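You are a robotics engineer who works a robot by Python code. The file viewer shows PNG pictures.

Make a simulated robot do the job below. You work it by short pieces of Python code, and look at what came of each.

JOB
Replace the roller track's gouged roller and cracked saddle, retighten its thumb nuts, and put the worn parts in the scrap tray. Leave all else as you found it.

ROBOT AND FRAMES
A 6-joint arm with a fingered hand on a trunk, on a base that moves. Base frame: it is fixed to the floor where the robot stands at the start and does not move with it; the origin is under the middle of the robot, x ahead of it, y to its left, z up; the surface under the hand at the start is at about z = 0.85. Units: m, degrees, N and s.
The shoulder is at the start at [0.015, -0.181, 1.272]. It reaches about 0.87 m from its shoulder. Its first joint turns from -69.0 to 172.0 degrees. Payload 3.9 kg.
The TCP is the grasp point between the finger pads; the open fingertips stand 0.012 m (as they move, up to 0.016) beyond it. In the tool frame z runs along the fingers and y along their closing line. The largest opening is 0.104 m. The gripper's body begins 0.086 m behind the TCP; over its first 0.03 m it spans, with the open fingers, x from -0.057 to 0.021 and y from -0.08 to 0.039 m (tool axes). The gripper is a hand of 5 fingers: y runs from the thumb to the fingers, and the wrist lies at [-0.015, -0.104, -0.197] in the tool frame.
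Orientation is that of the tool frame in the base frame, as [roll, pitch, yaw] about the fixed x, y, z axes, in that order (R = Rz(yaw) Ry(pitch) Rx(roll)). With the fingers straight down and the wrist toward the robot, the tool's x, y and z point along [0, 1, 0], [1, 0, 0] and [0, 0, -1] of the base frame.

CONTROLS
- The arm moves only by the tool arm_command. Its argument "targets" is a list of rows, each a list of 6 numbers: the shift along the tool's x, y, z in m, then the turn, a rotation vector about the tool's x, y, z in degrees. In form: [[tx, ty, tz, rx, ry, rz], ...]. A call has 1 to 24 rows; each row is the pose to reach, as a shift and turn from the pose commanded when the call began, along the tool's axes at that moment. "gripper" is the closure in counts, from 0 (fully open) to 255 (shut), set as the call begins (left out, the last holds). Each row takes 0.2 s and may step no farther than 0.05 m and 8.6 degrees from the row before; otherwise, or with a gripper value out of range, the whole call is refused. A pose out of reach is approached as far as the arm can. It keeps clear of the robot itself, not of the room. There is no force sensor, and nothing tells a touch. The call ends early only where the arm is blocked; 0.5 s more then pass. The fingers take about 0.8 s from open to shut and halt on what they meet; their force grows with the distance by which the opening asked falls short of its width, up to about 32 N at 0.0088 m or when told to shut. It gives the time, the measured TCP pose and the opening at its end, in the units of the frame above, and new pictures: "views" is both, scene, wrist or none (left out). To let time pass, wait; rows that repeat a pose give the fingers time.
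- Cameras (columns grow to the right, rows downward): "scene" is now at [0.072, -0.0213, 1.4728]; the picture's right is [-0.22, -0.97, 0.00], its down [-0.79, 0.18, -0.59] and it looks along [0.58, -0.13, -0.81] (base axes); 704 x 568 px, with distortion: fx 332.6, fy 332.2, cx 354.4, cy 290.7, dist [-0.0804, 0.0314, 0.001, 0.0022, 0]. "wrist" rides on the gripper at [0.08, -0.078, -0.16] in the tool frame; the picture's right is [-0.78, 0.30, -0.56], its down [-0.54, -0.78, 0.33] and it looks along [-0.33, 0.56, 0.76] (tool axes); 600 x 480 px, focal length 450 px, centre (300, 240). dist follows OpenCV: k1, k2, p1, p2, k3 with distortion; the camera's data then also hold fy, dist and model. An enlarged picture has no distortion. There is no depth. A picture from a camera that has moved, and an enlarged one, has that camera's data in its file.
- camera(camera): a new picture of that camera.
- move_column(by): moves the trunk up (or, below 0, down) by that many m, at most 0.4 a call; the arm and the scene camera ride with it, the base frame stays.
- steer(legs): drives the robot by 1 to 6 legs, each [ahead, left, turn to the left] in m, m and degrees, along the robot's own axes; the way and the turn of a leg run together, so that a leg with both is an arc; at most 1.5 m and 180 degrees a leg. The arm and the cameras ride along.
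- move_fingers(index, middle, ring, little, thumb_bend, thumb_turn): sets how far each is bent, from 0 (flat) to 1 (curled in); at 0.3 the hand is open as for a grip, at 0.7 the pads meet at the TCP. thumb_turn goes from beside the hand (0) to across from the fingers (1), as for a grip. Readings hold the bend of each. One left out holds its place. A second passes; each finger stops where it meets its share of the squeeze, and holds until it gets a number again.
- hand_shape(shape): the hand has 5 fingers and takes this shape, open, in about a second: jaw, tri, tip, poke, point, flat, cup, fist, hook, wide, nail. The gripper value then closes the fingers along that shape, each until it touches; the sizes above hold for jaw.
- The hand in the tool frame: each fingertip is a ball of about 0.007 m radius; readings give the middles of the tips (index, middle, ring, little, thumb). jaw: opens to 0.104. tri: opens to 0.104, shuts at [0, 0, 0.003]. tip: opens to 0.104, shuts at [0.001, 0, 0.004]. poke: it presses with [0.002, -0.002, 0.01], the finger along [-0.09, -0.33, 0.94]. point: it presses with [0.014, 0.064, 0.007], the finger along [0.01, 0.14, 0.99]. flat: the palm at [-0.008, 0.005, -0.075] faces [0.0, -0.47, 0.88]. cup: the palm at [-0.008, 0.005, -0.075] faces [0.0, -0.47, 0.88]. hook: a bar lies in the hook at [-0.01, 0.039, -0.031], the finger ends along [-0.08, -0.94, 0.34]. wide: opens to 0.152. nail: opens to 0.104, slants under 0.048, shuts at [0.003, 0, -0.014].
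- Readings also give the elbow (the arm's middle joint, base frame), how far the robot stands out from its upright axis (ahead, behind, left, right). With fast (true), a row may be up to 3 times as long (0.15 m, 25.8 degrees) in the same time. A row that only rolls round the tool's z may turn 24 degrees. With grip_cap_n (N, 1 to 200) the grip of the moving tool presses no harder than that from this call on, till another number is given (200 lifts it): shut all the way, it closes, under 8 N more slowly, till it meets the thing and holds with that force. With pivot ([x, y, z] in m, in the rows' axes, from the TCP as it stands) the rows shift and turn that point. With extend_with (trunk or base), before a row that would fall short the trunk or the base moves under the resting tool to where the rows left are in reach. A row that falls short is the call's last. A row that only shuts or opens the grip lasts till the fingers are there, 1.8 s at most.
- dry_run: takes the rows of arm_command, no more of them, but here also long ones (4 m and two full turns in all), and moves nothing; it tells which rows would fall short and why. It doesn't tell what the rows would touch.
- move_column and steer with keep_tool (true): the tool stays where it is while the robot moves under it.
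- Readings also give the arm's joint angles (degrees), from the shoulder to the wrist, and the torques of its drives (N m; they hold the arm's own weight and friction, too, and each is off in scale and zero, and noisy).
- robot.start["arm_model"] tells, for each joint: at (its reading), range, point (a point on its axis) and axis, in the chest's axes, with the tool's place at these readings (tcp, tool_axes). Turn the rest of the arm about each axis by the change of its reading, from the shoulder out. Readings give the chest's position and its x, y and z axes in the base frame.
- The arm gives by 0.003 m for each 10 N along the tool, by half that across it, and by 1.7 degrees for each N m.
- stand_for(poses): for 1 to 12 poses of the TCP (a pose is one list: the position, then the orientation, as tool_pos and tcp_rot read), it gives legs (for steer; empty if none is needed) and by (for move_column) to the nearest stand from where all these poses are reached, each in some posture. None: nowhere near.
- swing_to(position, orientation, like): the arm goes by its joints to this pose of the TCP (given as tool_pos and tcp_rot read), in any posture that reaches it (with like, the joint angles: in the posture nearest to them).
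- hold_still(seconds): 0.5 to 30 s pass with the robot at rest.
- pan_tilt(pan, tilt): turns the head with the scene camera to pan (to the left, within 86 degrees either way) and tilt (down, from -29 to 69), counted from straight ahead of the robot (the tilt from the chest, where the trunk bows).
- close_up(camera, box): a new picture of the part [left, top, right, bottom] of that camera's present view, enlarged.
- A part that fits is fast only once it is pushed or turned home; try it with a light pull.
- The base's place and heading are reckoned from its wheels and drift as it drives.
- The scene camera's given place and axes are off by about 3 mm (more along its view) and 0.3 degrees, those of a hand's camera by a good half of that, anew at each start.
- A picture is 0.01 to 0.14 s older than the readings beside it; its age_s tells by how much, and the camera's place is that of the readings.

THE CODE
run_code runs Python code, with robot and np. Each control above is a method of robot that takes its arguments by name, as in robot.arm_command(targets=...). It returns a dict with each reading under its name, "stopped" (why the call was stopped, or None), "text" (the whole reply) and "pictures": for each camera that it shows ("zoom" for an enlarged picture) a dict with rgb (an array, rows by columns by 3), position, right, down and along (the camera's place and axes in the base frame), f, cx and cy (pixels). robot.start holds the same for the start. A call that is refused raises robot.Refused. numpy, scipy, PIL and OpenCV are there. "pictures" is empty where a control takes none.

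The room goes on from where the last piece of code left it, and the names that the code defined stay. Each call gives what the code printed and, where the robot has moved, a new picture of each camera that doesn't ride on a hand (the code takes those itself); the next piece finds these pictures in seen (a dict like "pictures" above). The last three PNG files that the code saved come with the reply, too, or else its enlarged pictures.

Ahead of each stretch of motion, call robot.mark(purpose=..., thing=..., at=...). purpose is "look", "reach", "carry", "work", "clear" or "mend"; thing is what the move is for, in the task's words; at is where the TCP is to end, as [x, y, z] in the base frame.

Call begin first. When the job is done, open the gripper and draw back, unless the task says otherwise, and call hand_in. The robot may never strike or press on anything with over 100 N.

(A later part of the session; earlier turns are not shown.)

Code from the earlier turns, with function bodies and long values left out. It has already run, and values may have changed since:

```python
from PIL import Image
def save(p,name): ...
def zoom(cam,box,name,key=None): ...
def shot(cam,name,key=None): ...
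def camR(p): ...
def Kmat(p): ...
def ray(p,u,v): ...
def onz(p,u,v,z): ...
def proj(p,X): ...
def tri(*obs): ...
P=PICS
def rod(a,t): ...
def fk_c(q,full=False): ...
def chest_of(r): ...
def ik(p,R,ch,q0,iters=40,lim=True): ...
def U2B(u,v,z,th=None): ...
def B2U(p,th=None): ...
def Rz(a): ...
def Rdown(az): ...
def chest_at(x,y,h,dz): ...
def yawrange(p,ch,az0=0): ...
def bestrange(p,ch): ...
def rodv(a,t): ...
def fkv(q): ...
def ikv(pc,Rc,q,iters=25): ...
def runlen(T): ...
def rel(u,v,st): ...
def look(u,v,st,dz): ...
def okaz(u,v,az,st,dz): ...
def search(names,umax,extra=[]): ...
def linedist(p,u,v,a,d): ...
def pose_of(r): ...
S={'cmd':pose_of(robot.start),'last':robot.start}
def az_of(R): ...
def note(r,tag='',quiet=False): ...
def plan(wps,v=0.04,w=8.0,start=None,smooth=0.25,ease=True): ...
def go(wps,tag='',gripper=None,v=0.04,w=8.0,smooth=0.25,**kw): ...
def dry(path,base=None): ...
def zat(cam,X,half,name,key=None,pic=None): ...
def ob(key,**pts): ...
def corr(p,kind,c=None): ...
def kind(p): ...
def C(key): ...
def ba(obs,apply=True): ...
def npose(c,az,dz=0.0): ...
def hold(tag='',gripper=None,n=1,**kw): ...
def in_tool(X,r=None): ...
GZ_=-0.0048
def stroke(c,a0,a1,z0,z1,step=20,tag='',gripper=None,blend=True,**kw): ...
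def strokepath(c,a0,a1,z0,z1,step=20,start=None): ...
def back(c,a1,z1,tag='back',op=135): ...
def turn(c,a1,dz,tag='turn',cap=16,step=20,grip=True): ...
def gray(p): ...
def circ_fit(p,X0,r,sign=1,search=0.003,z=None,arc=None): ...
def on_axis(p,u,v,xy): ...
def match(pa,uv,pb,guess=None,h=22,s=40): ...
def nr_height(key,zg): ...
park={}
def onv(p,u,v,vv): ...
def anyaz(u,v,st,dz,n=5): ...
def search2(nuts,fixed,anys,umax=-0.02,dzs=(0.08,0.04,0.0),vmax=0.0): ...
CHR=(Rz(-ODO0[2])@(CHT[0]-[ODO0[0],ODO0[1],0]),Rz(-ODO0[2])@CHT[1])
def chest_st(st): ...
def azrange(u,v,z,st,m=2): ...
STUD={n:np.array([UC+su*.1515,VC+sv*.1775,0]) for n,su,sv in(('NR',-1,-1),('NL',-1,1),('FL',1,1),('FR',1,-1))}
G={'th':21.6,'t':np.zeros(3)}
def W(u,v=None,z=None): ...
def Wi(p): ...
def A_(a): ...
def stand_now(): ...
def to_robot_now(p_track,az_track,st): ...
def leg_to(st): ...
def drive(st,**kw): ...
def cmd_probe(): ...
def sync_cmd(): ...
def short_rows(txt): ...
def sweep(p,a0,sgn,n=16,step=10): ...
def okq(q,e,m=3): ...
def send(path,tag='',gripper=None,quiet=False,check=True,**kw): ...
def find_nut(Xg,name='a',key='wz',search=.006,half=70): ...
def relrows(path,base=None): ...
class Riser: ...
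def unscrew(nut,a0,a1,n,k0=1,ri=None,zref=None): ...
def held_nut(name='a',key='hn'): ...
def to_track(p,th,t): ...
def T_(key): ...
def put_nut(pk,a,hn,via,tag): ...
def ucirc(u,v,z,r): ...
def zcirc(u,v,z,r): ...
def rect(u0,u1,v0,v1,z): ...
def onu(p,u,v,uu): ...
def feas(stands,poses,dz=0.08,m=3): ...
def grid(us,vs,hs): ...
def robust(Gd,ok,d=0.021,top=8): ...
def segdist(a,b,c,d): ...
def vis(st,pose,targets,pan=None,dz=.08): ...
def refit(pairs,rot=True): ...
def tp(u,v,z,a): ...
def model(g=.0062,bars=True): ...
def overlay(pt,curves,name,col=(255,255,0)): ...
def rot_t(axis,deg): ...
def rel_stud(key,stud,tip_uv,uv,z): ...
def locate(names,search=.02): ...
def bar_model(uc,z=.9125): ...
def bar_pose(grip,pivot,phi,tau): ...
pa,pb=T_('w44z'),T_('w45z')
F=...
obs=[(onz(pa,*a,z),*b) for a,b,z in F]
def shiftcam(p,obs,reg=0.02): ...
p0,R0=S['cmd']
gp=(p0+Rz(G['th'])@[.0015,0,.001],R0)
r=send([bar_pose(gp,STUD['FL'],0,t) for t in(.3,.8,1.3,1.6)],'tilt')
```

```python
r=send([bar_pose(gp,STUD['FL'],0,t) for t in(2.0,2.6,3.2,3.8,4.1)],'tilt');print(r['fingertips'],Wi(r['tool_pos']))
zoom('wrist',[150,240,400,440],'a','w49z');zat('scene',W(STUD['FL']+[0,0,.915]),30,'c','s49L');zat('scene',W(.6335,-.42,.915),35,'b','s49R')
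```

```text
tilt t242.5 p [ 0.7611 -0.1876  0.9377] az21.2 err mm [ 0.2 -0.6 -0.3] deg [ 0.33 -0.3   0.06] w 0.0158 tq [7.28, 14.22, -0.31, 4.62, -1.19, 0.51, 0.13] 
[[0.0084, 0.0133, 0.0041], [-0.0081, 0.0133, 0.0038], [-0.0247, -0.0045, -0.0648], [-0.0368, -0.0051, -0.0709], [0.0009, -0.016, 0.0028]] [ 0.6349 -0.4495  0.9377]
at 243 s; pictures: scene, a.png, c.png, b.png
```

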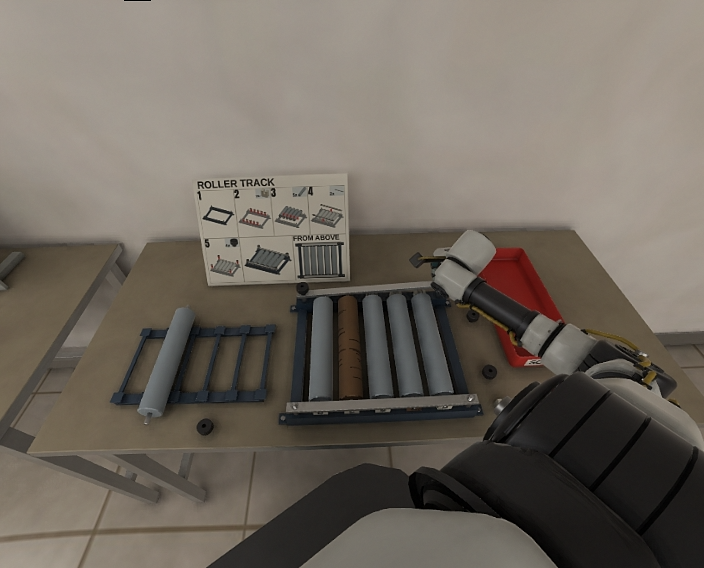

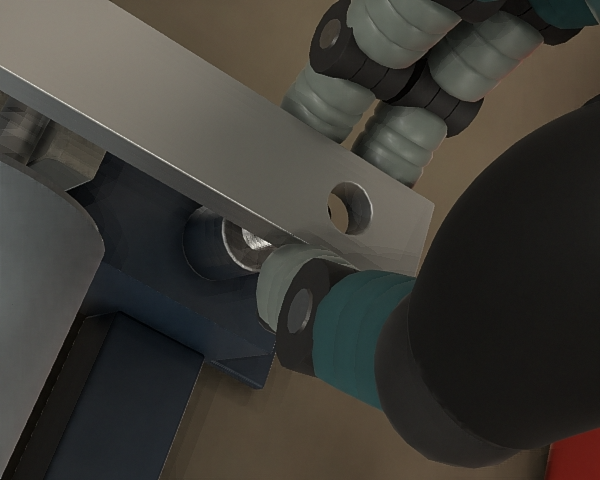

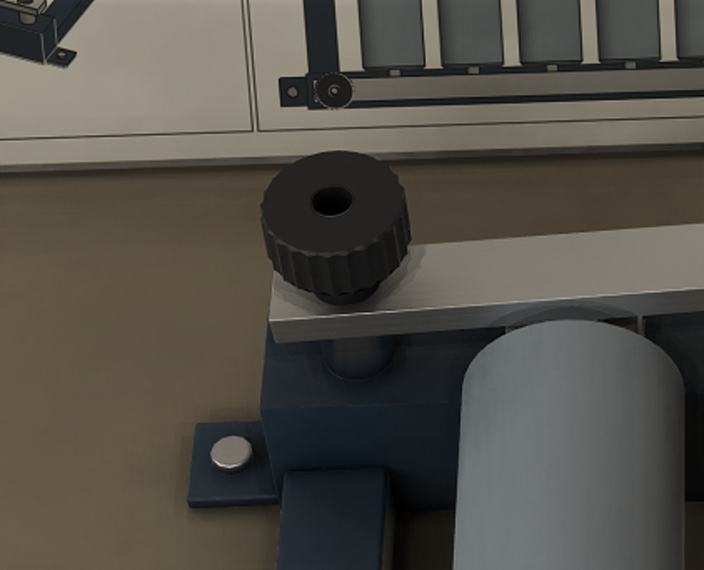

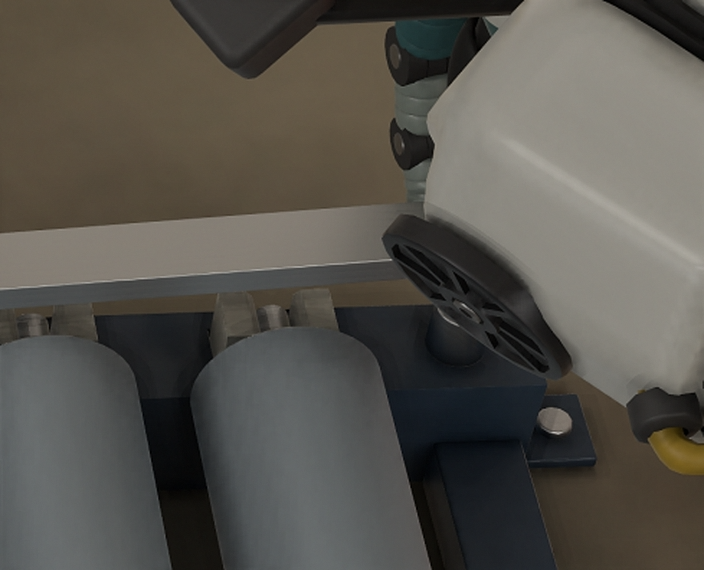

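```python
seq=[(0.3,4.5),(1.5,4.6),(3.5,4.6),(6,4.4),(8.5,3.6),(11,2.6),(13,1.6),(14,0.8),(14,0),(14,-.6),(14,-1.1),(14,-1.5)]
r=send([bar_pose(gp,STUD['FL'],f,t) for f,t in seq],'swing');print(r['fingertips'],Wi(r['tool_pos']))
zoom('wrist',[150,240,400,440],'a','w50z');zat('scene',W(STUD['FL']+[0,-.04,.915]),35,'c','s50L');zat('scene',W(.66,-.30,.915),75,'b','s50R')
```

```text
swing t245.9 p [ 0.8361 -0.1469  0.9031] az35.0 err mm [-0.8  0.2 -0.5] deg [-0.05 -0.28 -0.17] w 0.0157 tq [11.53, 13.62, -0.51, 5.69, -0.76, 0.77, 0.12] 
[[0.0084, 0.0133, 0.0041], [-0.0081, 0.0133, 0.0038], [-0.0247, -0.0045, -0.0648], [-0.0368, -0.0051, -0.0709], [0.0009, -0.016, 0.0028]] [ 0.7196 -0.4386  0.9031]
at 246 s; pictures: scene, a.png, c.png, b.png
```

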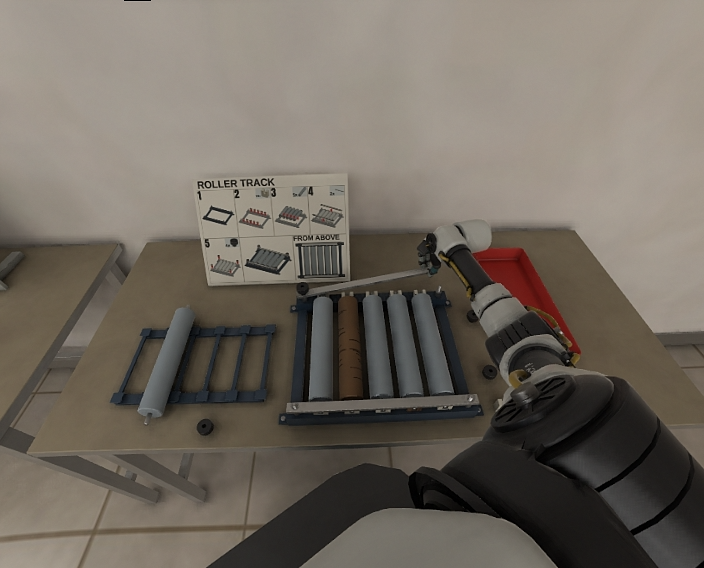

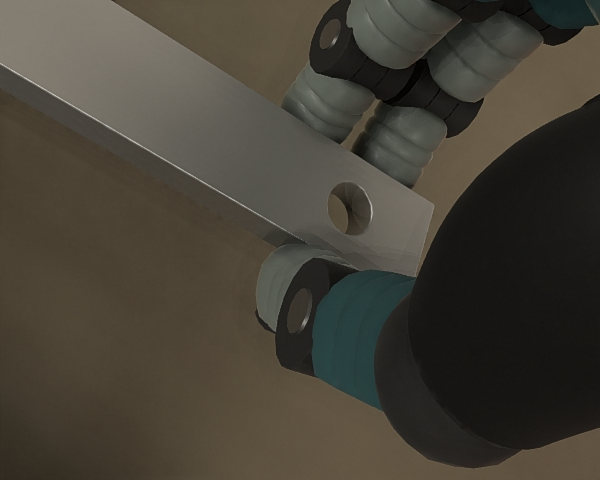

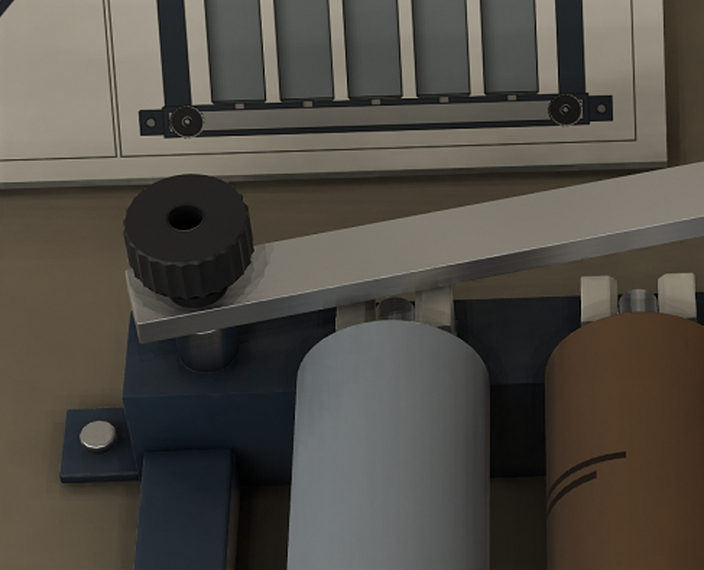

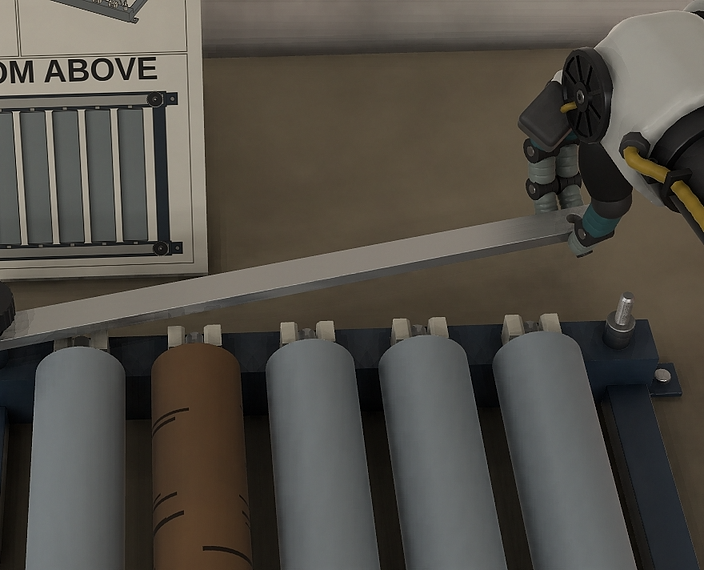

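```python
robot.mark(purpose='clear',thing='far bar',at=W(.68,-.41,.985).tolist())
r=hold('open',gripper=160)
zoom('wrist',[150,240,400,440],'a','w51z');zat('scene',W(STUD['FL']+[0,-.04,.915]),35,'c','s51L');zat('scene',W(.66,-.30,.915),75,'b','s51R')
```

```text
open t247.5 p [ 0.8361 -0.146   0.9033] az35.1 err mm [-0.8  1.1 -0.3] deg [ 0.07 -0.44 -0.08] w 0.0398 tq [11.41, 12.94, -0.35, 5.08, -0.84, 0.75, 0.05]
at 247 s; pictures: scene, a.png, c.png, b.png
```

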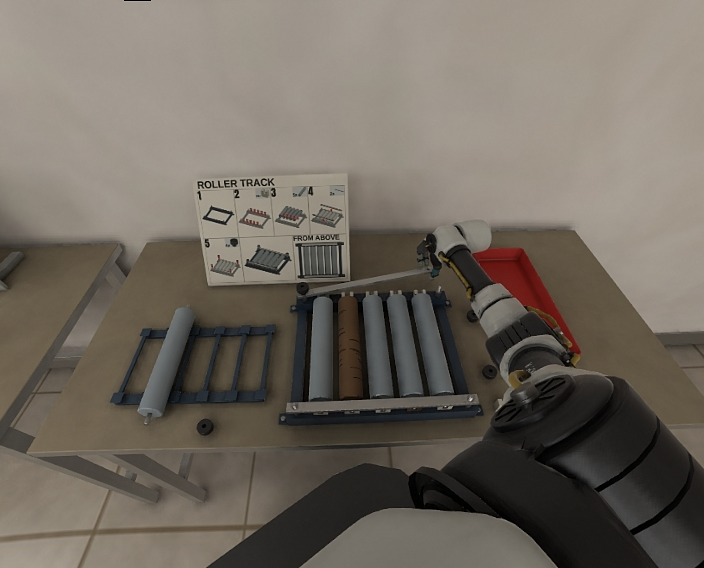

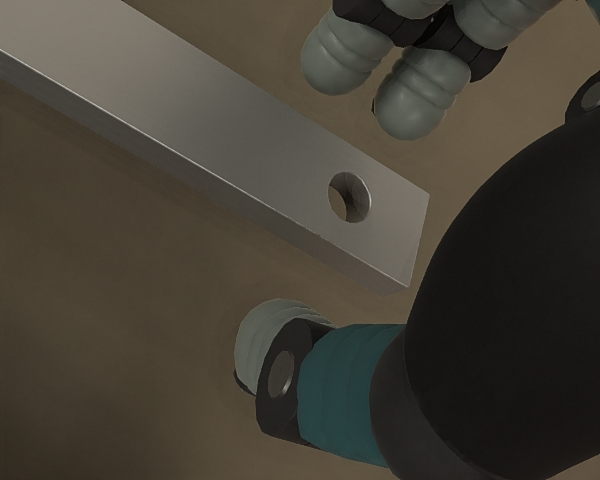

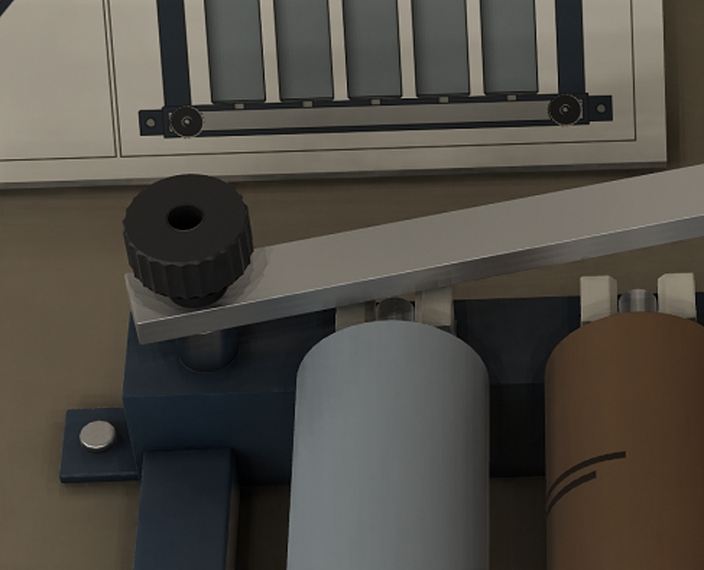

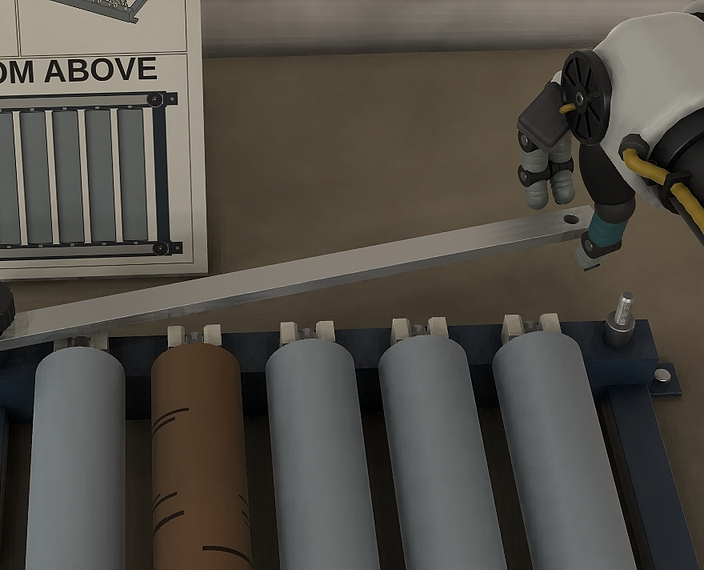

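```python
FARBAR_GP=gp;FARBAR_REL=(Wi(S['cmd'][0]),az_of(S['cmd'][1])-G['th'])
def nutrange(u,v,stands,z=.937):
    A=np.arange(-150,151,10);out=[]
    ok=np.array([feas_rel(stands,u,v,z,a) for a in A]).T;return runlen(ok)
def feas_rel(stands,u,v,z,ar,m=2):
    stands=np.array(stands,float);h=np.radians(stands[:,2]);du,dv=u-stands[:,0],v-stands[:,1]
    pr=np.c_[du*np.cos(h)+dv*np.sin(h),-du*np.sin(h)+dv*np.cos(h),0*h+z];pc=(pr-CHR[0])@CHR[1];Rc=np.tile(CHR[1].T@Rdown(ar),(len(h),1,1))
    q0=np.tile([30,15,0,75,0,-90,-.9*ar],(len(h),1));q,e=ikv(pc,Rc,q0,18);return okq(q,e,m)
_okq=okq
def okq(q,e,m=3): return _okq(q,e,m)&(q[:,1]<66)
Gd=grid(np.arange(-.34,-.13,.02),np.arange(-.16,.121,.02),range(5,31,5))
ok=feas(Gd,[(.3305,-.45,.912,0),(.3305,-.45,.955,0),(.245,-.44,.90,-14),(.245,-.44,.95,-14)]).all(1)
okp=feas(Gd,[(.308,.10,z,a) for a in(60,75,90) for z in(.874,.95)]).reshape(len(Gd),3,2).all(2).any(1)
sel=Gd[ok&okp];rl=nutrange(*STUD['NL'][:2],sel);rr=nutrange(*STUD['NR'][:2],sel);print(len(sel))
good=np.zeros(len(Gd),bool);good[np.where(ok&okp)[0][(rl>=190)&(rr>=180)]]=True
print(robust(Gd,good,top=10))
good=np.zeros(len(Gd),bool);good[np.where(ok&okp)[0][(rl>=190)]]=True
print(robust(Gd,good,top=10))
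```

```text
34
[]
[(0.02, [-0.26, 0.08, 5.0]), (0.02, [-0.24, 0.1, 5.0]), (0.02, [-0.24, 0.12, 5.0]), (0.02, [-0.22, 0.12, 5.0]), (0.02, [-0.28, 0.04, 10.0]), (0.02, [-0.28, 0.06, 10.0]), (0.02, [-0.28, 0.08, 10.0]), (0.02, [-0.26, 0.04, 10.0]), (0.02, [-0.26, 0.06, 10.0]), (0.02, [-0.26, 0.08, 10.0])]
at 247 s; pictures: none, as the robot has not moved
```

```python
for s_,a_,b_ in zip(sel,rl,rr):print(s_.round(2),a_,b_,end=' | ')
print()
for st in[(-.27,.05,10),(-.27,.04,12),(-.28,.0,15),(-.28,-.04,18),(-.27,-.06,22)]:
    print(st,'NL',azrange(*STUD['NL'][:2],.94,st),'NR',azrange(*STUD['NR'][:2],.94,st),azrange(*STUD['NR'][:2],.912,st),'swung',azrange(.245,-.44,.90,st),azrange(.245,-.44,.94,st),'pNL',azrange(.308,.1,.874,st),azrange(.308,.1,.95,st),'pNR',azrange(.415,-.532,.874,st))
```

```text
[-0.26  0.08  5.  ] 200.0 80.0 | [-0.24  0.1   5.  ] 220.0 90.0 | [-0.24  0.12  5.  ] 220.0 80.0 | [-0.22  0.1   5.  ] 170.0 110.0 | [-0.22  0.12  5.  ] 250.0 100.0 | [-0.3   0.02 10.  ] 170.0 100.0 | [-0.3   0.04 10.  ] 170.0 80.0 | [-0.3   0.06 10.  ] 170.0 70.0 | [-0.28  0.04 10.  ] 200.0 110.0 | [-0.28  0.06 10.  ] 200.0 90.0 | [-0.28  0.08 10.  ] 190.0 80.0 | [-0.26  0.02 10.  ] 130.0 140.0 | [-0.26  0.04 10.  ] 220.0 130.0 | [-0.26  0.06 10.  ] 220.0 110.0 | [-0.26  0.08 10.  ] 220.0 100.0 | [-0.26  0.1  10.  ] 220.0 90.0 | [-0.34  0.02 15.  ] 140.0 70.0 | [-0.32 -0.02 15.  ] 160.0 110.0 | [-0.32 -0.   15.  ] 160.0 100.0 | [-0.32  0.02 15.  ] 170.0 90.0 | [-0.32  0.04 15.  ] 170.0 70.0 | [-0.3  -0.04 15.  ] 180.0 140.0 | [-0.3  -0.02 15.  ] 180.0 130.0 | [-0.3 -0.  15. ] 180.0 120.0 | [-0.3   0.02 15.  ] 190.0 110.0 | [-0.3   0.04 15.  ] 190.0 100.0 | [-0.28 -0.02 15.  ] 200.0 150.0 | [-0.34 -0.04 20.  ] 150.0 110.0 | [-0.34 -0.02 20.  ] 150.0 100.0 | [-0.34 -0.   20.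  ] 160.0 90.0 | [-0.32 -0.08 20.  ] 160.0 150.0 | [-0.32 -0.06 20.  ] 160.0 130.0 | [-0.32 -0.04 20.  ] 170.0 130.0 | [-0.3  -0.08 20.  ] 180.0 170.0 | 
(-0.27, 0.05, 10) NL [(-105, 105)] NR [(-90, 25)] [(-85, 20)] swung [(-130, 55)] [(-140, 65)] pNL [(65, 95)] [(70, 115)] pNR []
(-0.27, 0.04, 12) NL [(-108, 112)] NR [(-98, 32)] [(-93, 22)] swung [(-138, 62)] [(-148, -3), (32, 72)] pNL [(62, 97)] [(67, 117)] pNR []
(-0.28, 0.0, 15) NL [(-100, 110)] NR [(-105, 40)] [(-100, 35)] swung [(-145, 75)] [(-155, -155), (-130, -15), (45, 90)] pNL [(60, 95)] [(65, 110)] pNR []
(-0.28, -0.04, 18) NL [(-102, 118)] NR [(-112, 58)] [(-107, 53)] swung [(-152, -152), (-137, 13), (43, 98)] [(-107, -22), (63, 113)] pNL [(63, 93)] [(73, 108)] pNR []
(-0.27, -0.06, 22) NL [(-108, 132)] NR [(-128, 72)] [(-123, 67)] swung [(-113, -18), (72, 137)] [(-93, -43), (92, 117)] pNL [(62, 97)] [(67, 117)] pNR []
at 247 s; pictures: none, as the robot has not moved
```

```python
stN=(-.275,.025,13)
print(azrange(*STUD['NL'][:2],.94,stN),azrange(.308,.1,.874,stN),azrange(.308,.1,.97,stN),azrange(.245,-.44,.94,stN))
p0,R0=S['cmd'];wp=to_robot_now([.308,.085,.985],80,stN);print(Wi(wp[0]),az_of(wp[1])-G['th'])
r=go([(p0+[0,0,.05],R0),tp(.66,-.36,.99,28),wp],'up',gripper=130)
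robot.mark(purpose='reach',thing='near left thumb nut',at=W(park['NL']+[0,0,.024]).tolist())
r=drive(stN);print(sync_cmd())
s=C(robot.camera(camera='scene')['pictures']['scene'])
for n,nm in(('NR','a'),('FR','b')):z=zat('scene',W(STUD[n]+[0,-.015,.89]),30,nm,'s52'+n,s);print(n,proj(C(z),W(STUD[n]+[0,0,.926])),proj(C(z),W(np.r_[STUD[n][:2]+[0,-.0338],.857])))
z=zat('scene',W(STUD['NL']+[0,.015,.89]),30,'c','s52NL',s);print(proj(C(z),W(STUD['NL']+[0,0,.926])),proj(C(z),W(np.r_[STUD['NL'][:2]+[0,.0338],.857])))
```

```text
[(-107, 108)] [(63, 93)] [(68, 118)] [(-147, -7), (33, 78)]
[0.5147 0.0602 0.985 ] 99.7303317837712
up t251.4 p [0.4634 0.2457 0.9862] az121.3 err mm [-1.6  1.4  1.2] deg [ 0.14 -0.03  0.4 ] w 0.0498 tq [17.62, -1.66, -0.51, 6.86, 0.09, 0.56, 0.13] 
drive t254.5 p [0.2654 0.1883 0.9852] az100.5 err mm [-0.7  1.3  0.2] deg [ 0.23 -0.16  0.2 ] w 0.0498 tq [18.56, -1.51, -0.36, 6.57, 0.05, 0.53, -0.04] 
leg [ -0.157   0.304 -19.73 ] now [-0.2753  0.0275 12.1303] [0.648, 0.326, 0.284, 0.286] None
[ 0.0007 -0.001   0.0007]
NR [320.9219 197.394 ] [391.8206 359.142 ]
FR [307.6734 192.8383] [394.4744 361.3152]
[402.7071 158.7284] [294.195  398.9422]
at 255 s; pictures: scene, a.png, b.png, c.png
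```

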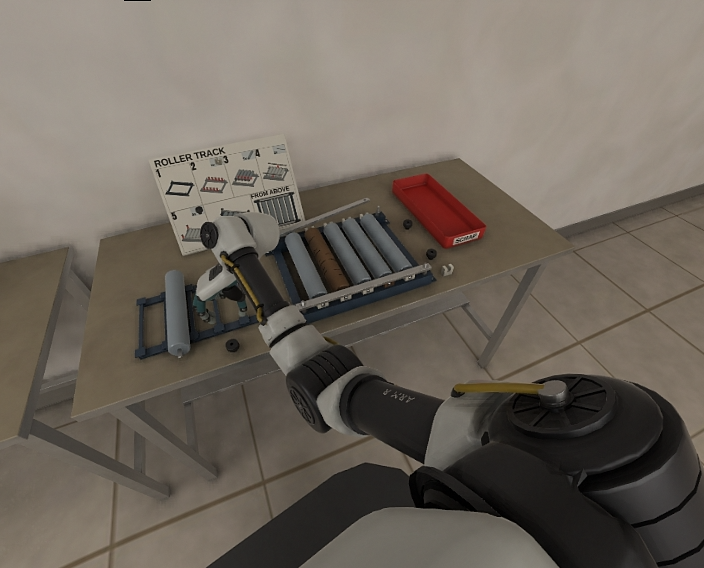

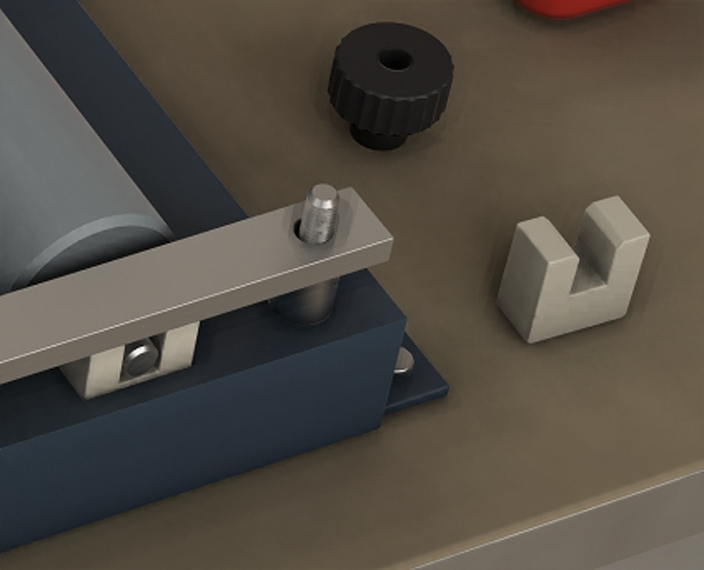

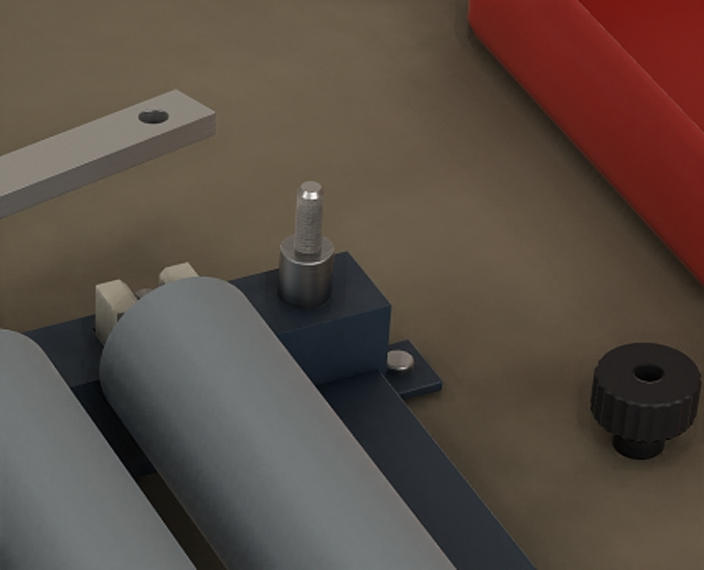

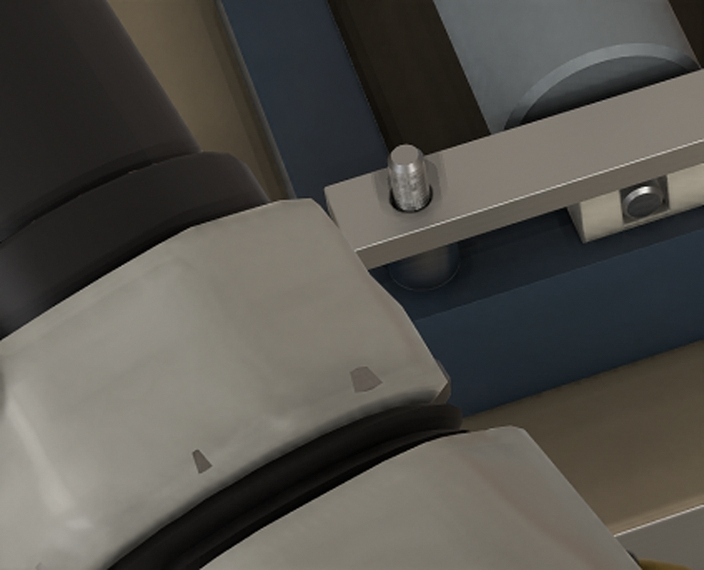

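```python
bias=lambda n: np.array([.0007 if n[0]=='N' else .0015,0,0])
refit([(STUD[n]+bias(n),onz(C('s52'+n),*uv,.9265)) for n,uv in(('NR',(323,191)),('FR',(310,187)),('NL',(405,154)))])
pk=W(park['NL']+[0,0,.028])
zs=C(zat('scene',pk,30,'b','s53'));c2,sc2=circ_fit(zs,pk,.004,search=.01);Xs=onz(zs,*c2,.878);print('scene',Wi(Xs),sc2)
robot.mark(purpose='reach',thing='near left thumb nut',at=(Xs-[0,0,.004]).tolist())
a=A_(80)
r=go([npose(Xs,a,0.03)],'above pNL')
Xw=find_nut(Xs,'a','w53z');print(tri((C('w53z'),*circ_fit(C('w53z'),Xw,.004)[0]),(zs,*c2)))
```

```text
th 21.17 t [0.0074 0.0012 0.    ] res mm [[0.3, -0.1], [-0.0, -0.4], [-0.3, 0.4]]
scene [0.3085 0.0961 0.878 ] 0.26996777016020296
above pNL t255.5 p [0.2598 0.2006 0.907 ] az101.1 err mm [ 0.3 -0.8 -1. ] deg [ 0.41 -0.02 -0.07] w 0.0498 tq [17.52, -2.82, -0.46, 7.03, -0.06, 0.38, 0.01] 
nut px [313.2 212.3] score 0.17 off mm [-1.4  2.6  0. ]
(array([0.2561, 0.2001, 0.8854]), [0.0009, 0.0009])
at 256 s; pictures: scene, b.png, a.png
```

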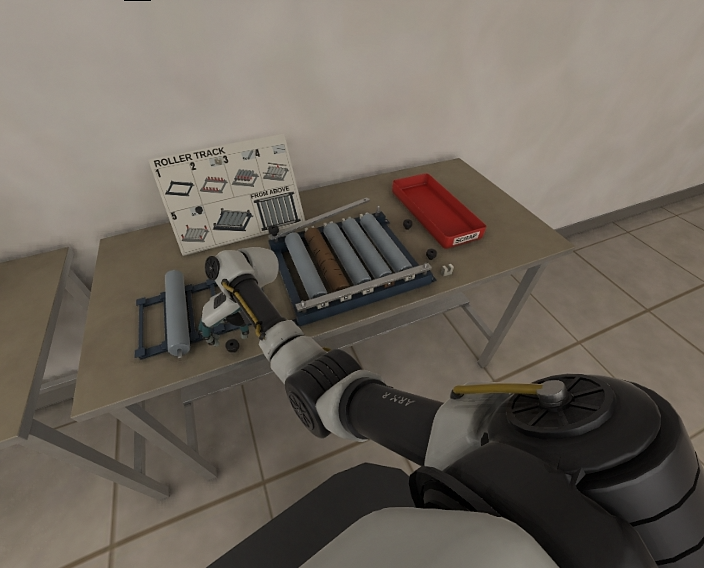

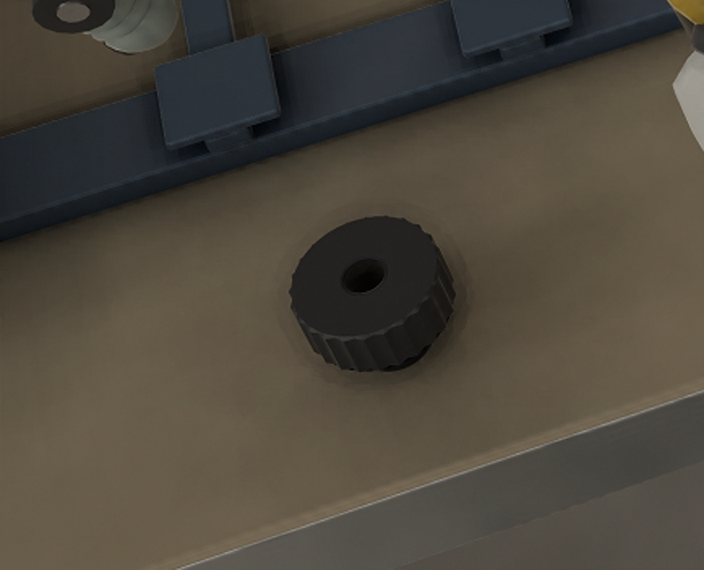

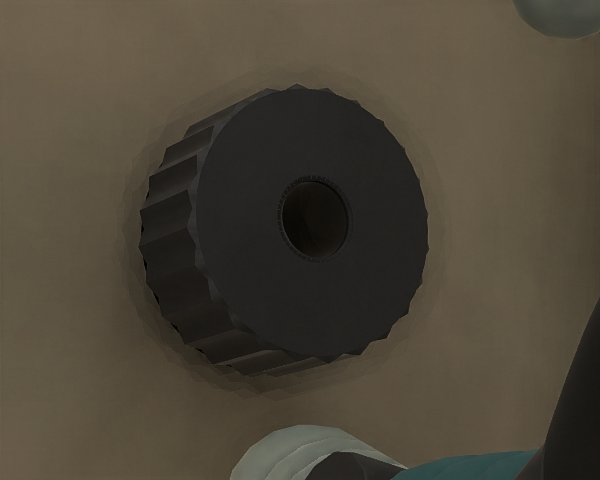

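```python
Xw=onz(C('w53z'),315,219,.878);print((Xw-Xs)*1e3);Xp=0.65*Xw+0.35*Xs
r=go([npose(Xp,a,0.010),npose(Xp,a,GZ_+.0005)],'at pNL',v=0.014)
r=hold('grip',gripper=255,grip_cap_n=14);print(r['fingertips'])
zoom('wrist',[230,265,370,377],'a','w54z');zat('scene',Xp,30,'b','s54')
```

```text
[-0.7709  2.1212  0.    ]
at pNL t256.8 p [0.2597 0.203  0.8739] az101.1 err mm [0.7 0.2 0.2] deg [ 0.43 -0.12 -0.07] w 0.0498 tq [17.57, -2.41, -0.33, 7.04, -0.12, 0.21, 0.11] 
grip t258.3 p [0.2594 0.2028 0.8737] az101.1 err mm [0.4 0.  0. ] deg [ 0.43 -0.12 -0.07] w 0.0258 tq [18.16, -2.22, -0.1, 6.38, 0.02, 0.42, 0.02] 
[[0.0092, 0.0187, 0.0039], [-0.009, 0.0208, 0.0043], [-0.0253, -0.0073, -0.0572], [-0.036, -0.0078, -0.0642], [0.0004, -0.0199, 0.0031]]
at 258 s; pictures: scene, a.png, b.png
```

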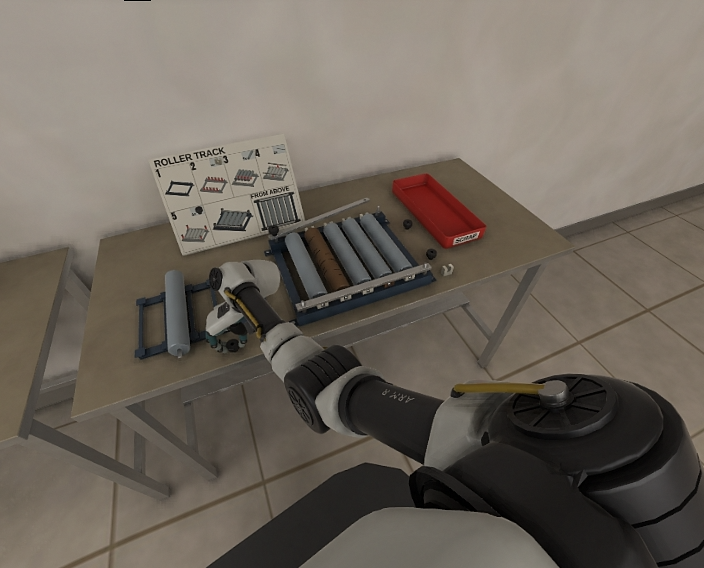

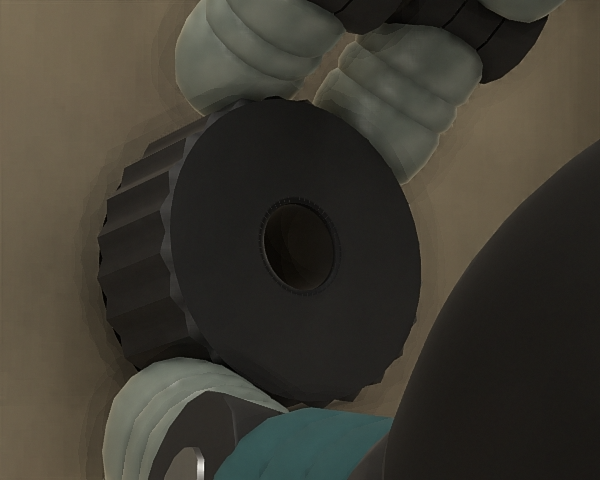

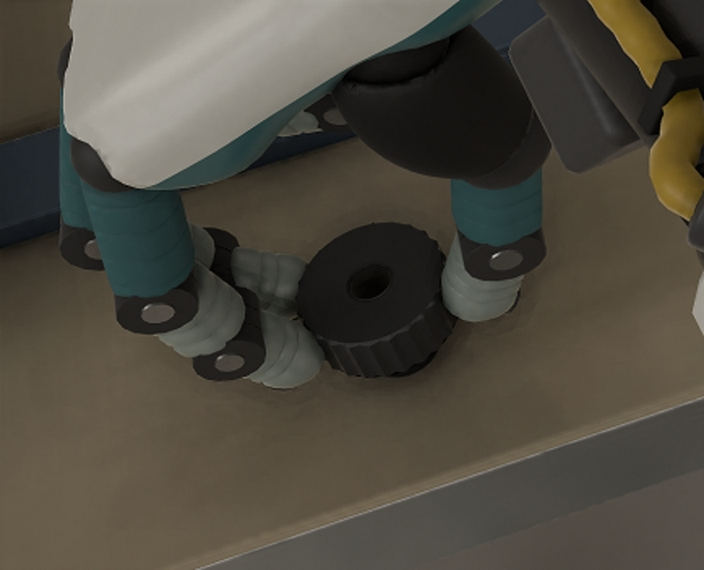

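```python
stud=W(STUD['NL']+[0,0,.9265]);robot.mark(purpose='carry',thing='near left thumb nut',at=(stud+[0,0,.013]).tolist())
p0,R0=S['cmd'];a1=A_(104)
r=go([(p0+[0,0,.04],R0),tp(.315,.05,.965,88),tp(.33,-.07,.972,101),npose(stud,a1,.008+.028-.0043)],'over stud',v=0.035)
zoom('wrist',[200,265,370,401],'a','w55z');zat('scene',stud+[0,0,.005],25,'b','s55')
```

```text
over stud t260.8 p [0.3511 0.0286 0.9595] az125.4 err mm [0.7 0.1 1.3] deg [ 0.06 -0.08  0.23] w 0.0265 tq [19.58, 1.93, -0.52, 6.11, 0.0, 0.04, -0.01]
at 261 s; pictures: scene, a.png, b.png
```

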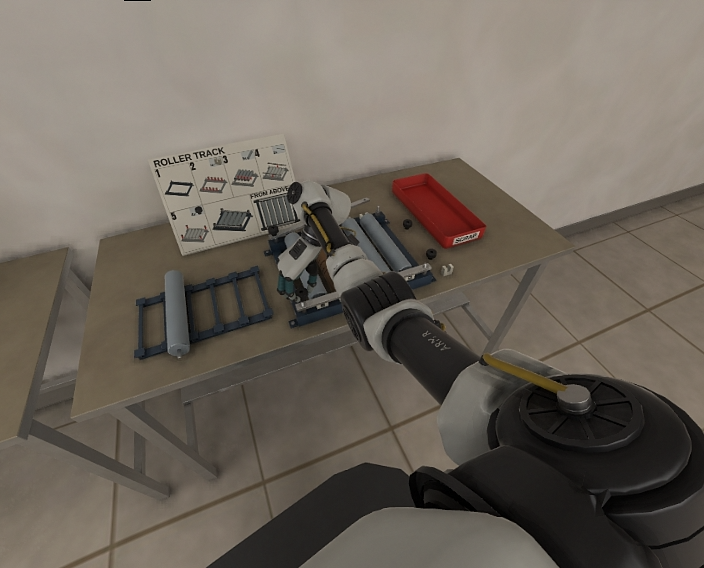

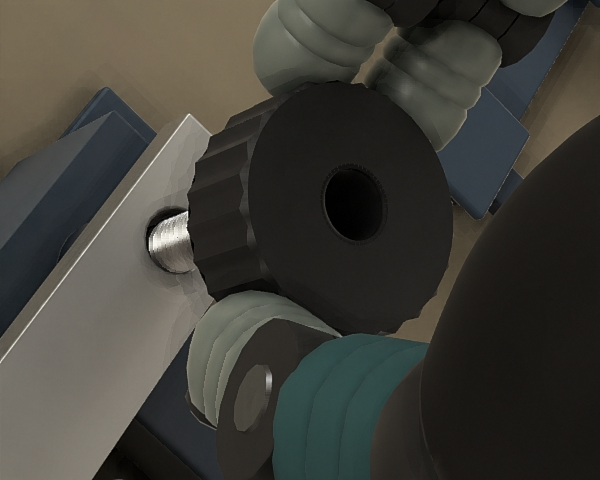

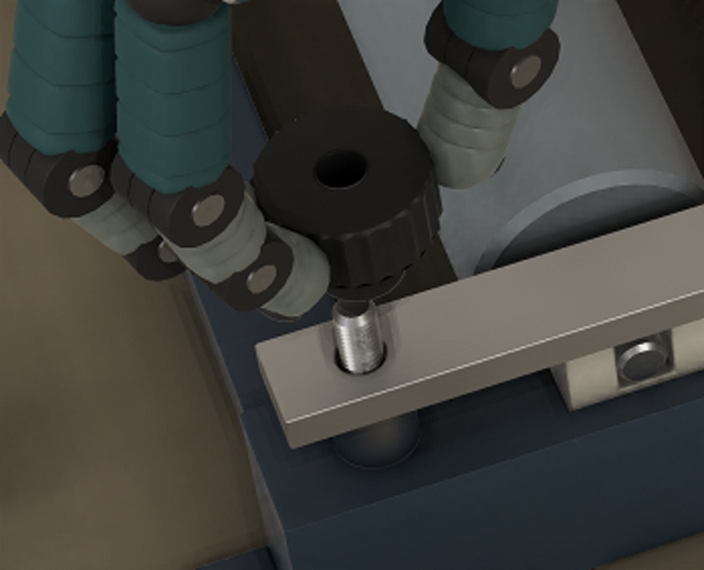

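```python
def nut_model(top,axis=(0,0,1)):
    ax=np.array(axis,float);ax/=np.linalg.norm(ax);e1=np.cross(ax,[0,1,0]);e1/=np.linalg.norm(e1);e2=np.cross(ax,e1);a=np.linspace(0,2*np.pi,48)
    c=lambda d,r:top-ax*d+r*(np.outer(np.cos(a),e1)+np.outer(np.sin(a),e2))
    return [c(0,.004),c(0,.0152),c(.0155,.016),c(.028,.008)]
def stud_model(n): return [zcirc(*STUD[n][:2],z,r) for z,r in((.9265,.0028),(.9250,.004),(.9125,.004),(.89,.008))]
sx=np.r_[STUD['NL'][:2],.9125]
ps=shiftcam(T_('s55'),[(sx,361,358),(sx+[0,0,.014],354,310)]);pw=shiftcam(T_('w55z'),[(sx,174,244),(np.array([.3158,-.0762,.89]),114,112)])
print(ps['position']-T_('s55')['position'],pw['position']-T_('w55z')['position'])
top,e=tri((ps,341,168),(pw,354,204));print('nut top rel stud',(top-np.r_[STUD['NL'][:2],.9265])*1e3,e)
def big(pt,box,k=2):
    q=dict(pt);x0,y0,x1,y1=box;q['rgb']=np.clip(np.array(Image.fromarray(pt['rgb'][y0:y1,x0:x1]).resize(((x1-x0)*k,(y1-y0)*k),Image.BICUBIC)).astype(float)/255,0,1)**0.6*255
    q['rgb']=q['rgb'].astype(np.uint8);q['f']=pt['f']*k;q['cx']=(pt['cx']-x0+.5)*k-.5;q['cy']=(pt['cy']-y0+.5)*k-.5;return q
overlay(big(ps,(220,80,500,480)),nut_model(top)+stud_model('NL'),'a');overlay(big(pw,(90,60,480,360)),nut_model(top)+stud_model('NL'),'b')
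```

```text
[ 0.0003 -0.0004  0.0004] [ 0.0009 -0.0024 -0.0008]
nut top rel stud [ 1.9683 -2.8003 34.0875] [0.0003, 0.0003]
at 261 s; pictures: a.png, b.png
```

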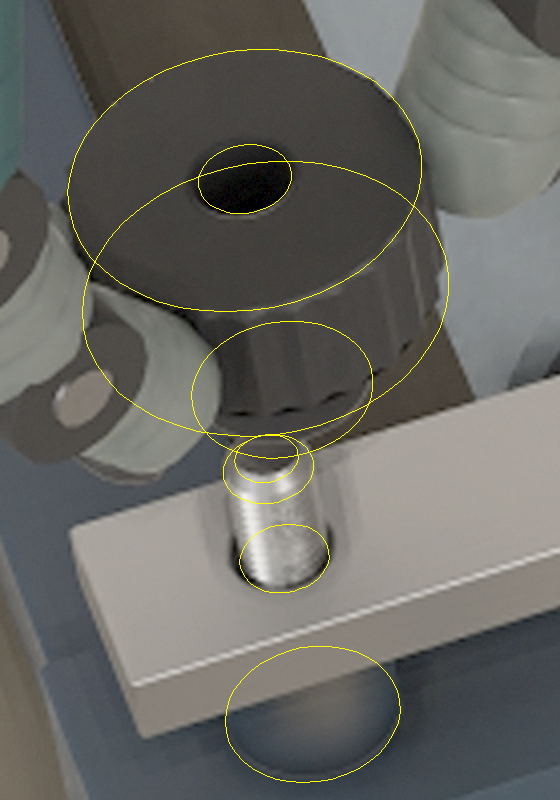

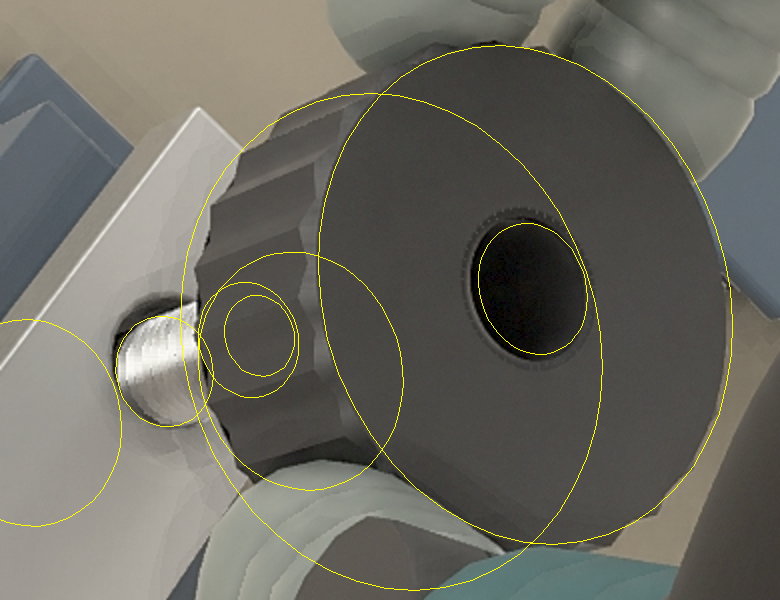

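```python
def nut_model(top,axis=(0,0,1)):
    ax=np.array(axis,float);ax/=np.linalg.norm(ax);e1=np.cross(ax,[0,1,0]);e1/=np.linalg.norm(e1);e2=np.cross(ax,e1);a=np.linspace(0,2*np.pi,48)
    c=lambda d,r:top-ax*d+r*(np.outer(np.cos(a),e1)+np.outer(np.sin(a),e2))
    return [c(0,.0044),c(0,.0152),c(.0138,.016),c(.027,.008)]
def nudge(du,dv,dz,tag='nudge',v=0.003,**kw):
    p0,R0=S['cmd'];return go([(p0+Rz(G['th'])@[du,dv,dz],R0)],tag,v=v,**kw)
class Aligner:
    """tracks fixed features in both cameras by template matching; gives the nut top relative to the stud"""
    def __init__(s,stud,ps,pw,sbox,wbox,sfeat,wfeat):
        s.n=stud;s.ref=(ps,pw);s.box=(sbox,wbox);s.feat=[[(np.array(uv,float),onz(p,*uv,z)) for uv,z in f] for p,f in((ps,sfeat),(pw,wfeat))]
    def meas(s,guess,show=True):
        cams=[]
        for i,cam in enumerate(('scene','wrist')):
            zoom(cam,s.box[i],'x','al'+cam);p=T_('al'+cam);obs=[]
            d0=s.ref[i]['position']-T_(s.keys[i])['position'];p['position']=p['position']+d0
            for uv,Xk in s.feat[i]:
                m,q=match(s.ref[i],uv,p,guess=proj(p,Xk),h=14,s=30);obs.append((Xk,*m))
                if q<.8:print('weak match',cam,uv,q)
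            cams.append(shiftcam(p,obs,.05))
        cs=[circ_fit(p,guess,.0043,search=.004) for p in cams];top,e=tri(*[(p,*c[0]) for p,c in zip(cams,cs)])
        rel=top-np.r_[STUD[s.n][:2],.9265];print('nut top rel stud mm',(rel*1e3).round(1),e,[round(c[1],2) for c in cs])
        if show:
            for p,nm in zip(cams,'ab'):
                u,v=proj(p,top-[0,0,.018]);H,Wd=p['rgb'].shape[:2];x0=int(np.clip(u-175,0,Wd-350));y0=int(np.clip(v-160,0,H-320))
                overlay(big(p,(x0,y0,x0+350,y0+320)),nut_model(top)+stud_model(s.n)[:1],nm)
        return rel
def boxof(cam,X,half):
    pic=robot.camera(camera=cam)['pictures'][cam];u,v=proj(pic,X);H,Wd=pic['rgb'].shape[:2];hh=half*H/Wd
    return [int(round(u-half)),int(round(v-hh)),int(round(u+half)),int(round(v+hh))]
al=Aligner('NL',ps,pw,boxof('scene',stud+[0,0,.005],25),[200,265,370,401],[((287,422),.9125),((256,346),.9125),((642,360),.898)],[((190,115),.9125),((114,112),.89),((106,88),.854)]);al.keys=('s55','w55z')
r=nudge(-.002,.0028,-.004)
rel=al.meas(np.r_[STUD['NL'][:2],.9565])
```

```text
nudge t261.8 p [0.3479 0.0309 0.9548] az125.4 err mm [0.4 0.5 0.6] deg [-0.   -0.    0.23] w 0.0265 tq [19.17, 2.49, -0.45, 6.77, 0.17, -0.05, 0.09] 
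weak match wrist [190. 115.] 0.5230265
nut top rel stud mm [-0.2  0.3 30.2] [0.0007, 0.0007] [np.float64(0.39), np.float64(0.43)]
at 262 s; pictures: scene, x.png, a.png, b.png
```

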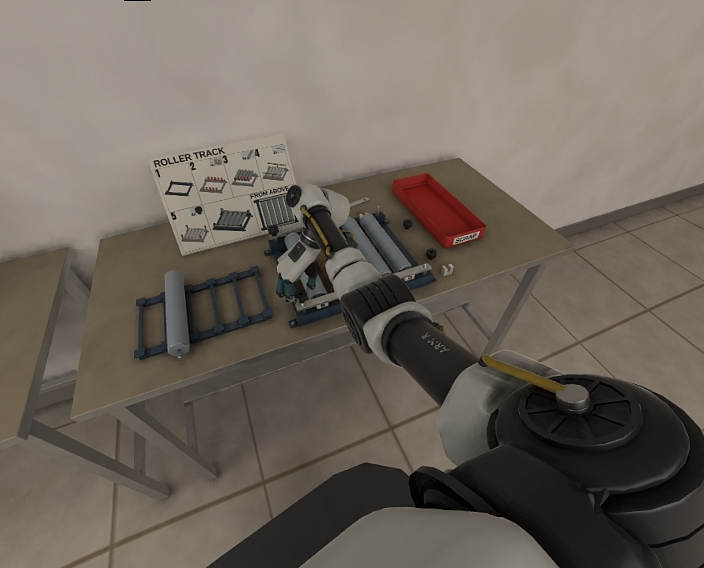

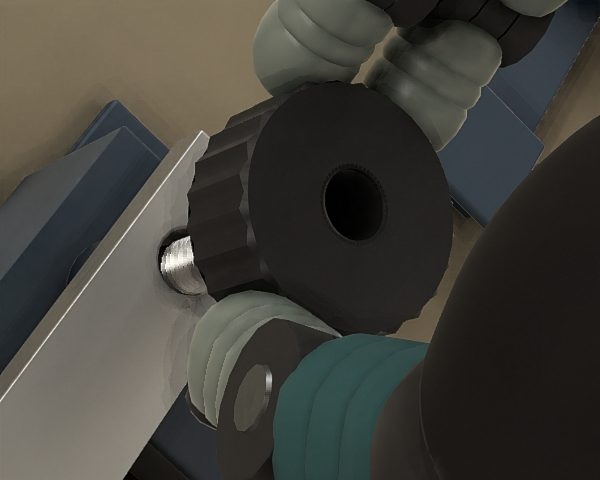

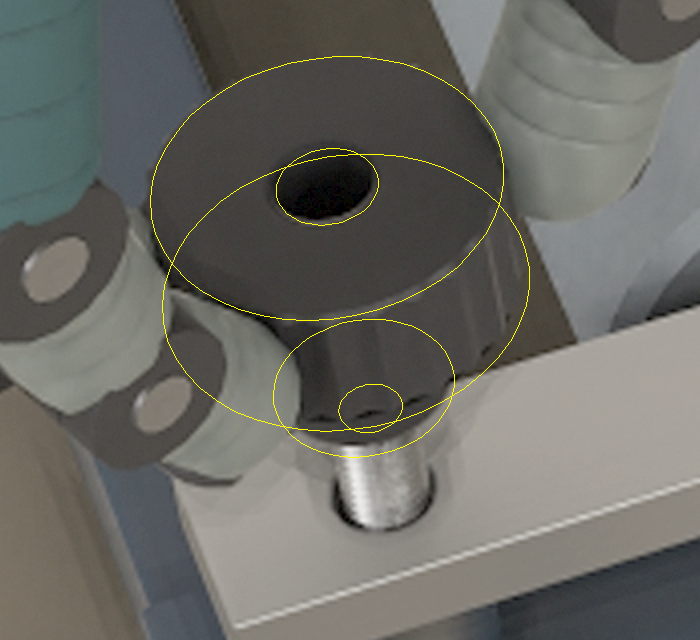

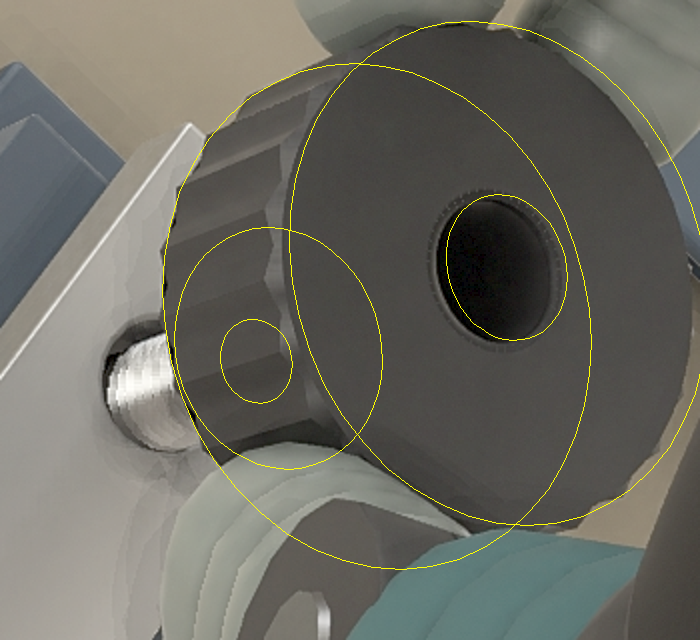

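```python
al.feat[1]=al.feat[1][1:]
r=nudge(0,0,-.008,'down',v=0.0025)
rel=al.meas(np.r_[STUD['NL'][:2],.9487],show=False)
if rel[2]<.0245:
    r=nudge(-rel[0]*.5,-rel[1]*.5,-(rel[2]-.0173)-.0015,'down',v=0.0025)
    rel=al.meas(np.r_[STUD['NL'][:2],.944])
print(r['fingertips'])
```

```text
down t263.0 p [0.3488 0.0299 0.9461] az125.4 err mm [ 1.3 -0.5 -0.1] deg [ 0.06 -0.08  0.23] w 0.0265 tq [19.39, 1.64, -0.4, 6.39, -0.02, 0.07, 0.07] 
weak match scene [256. 346.] 0.73272014
nut top rel stud mm [ 1.5  1.7 19.8] [0.0005, 0.0005] [np.float64(0.39), np.float64(0.44)]
down t264.1 p [0.3485 0.0293 0.9433] az125.4 err mm [ 1.4 -0.1  1.1] deg [-0.   -0.    0.23] w 0.0269 tq [19.04, 2.47, -0.37, 6.62, 0.06, -0.2, 0.11] 
weak match scene [256. 346.] 0.66818714
weak match wrist [114. 112.] 0.7326734
nut top rel stud mm [ 0.8  1.1 17.3] [0.001, 0.001] [np.float64(0.38), np.float64(0.45)]
[[0.0075, 0.0189, 0.0025], [-0.0088, 0.0215, 0.0031], [-0.0248, -0.004, -0.0661], [-0.0371, -0.0064, -0.0708], [0.001, -0.02, 0.003]]
at 264 s; pictures: scene, x.png, a.png, b.png
```

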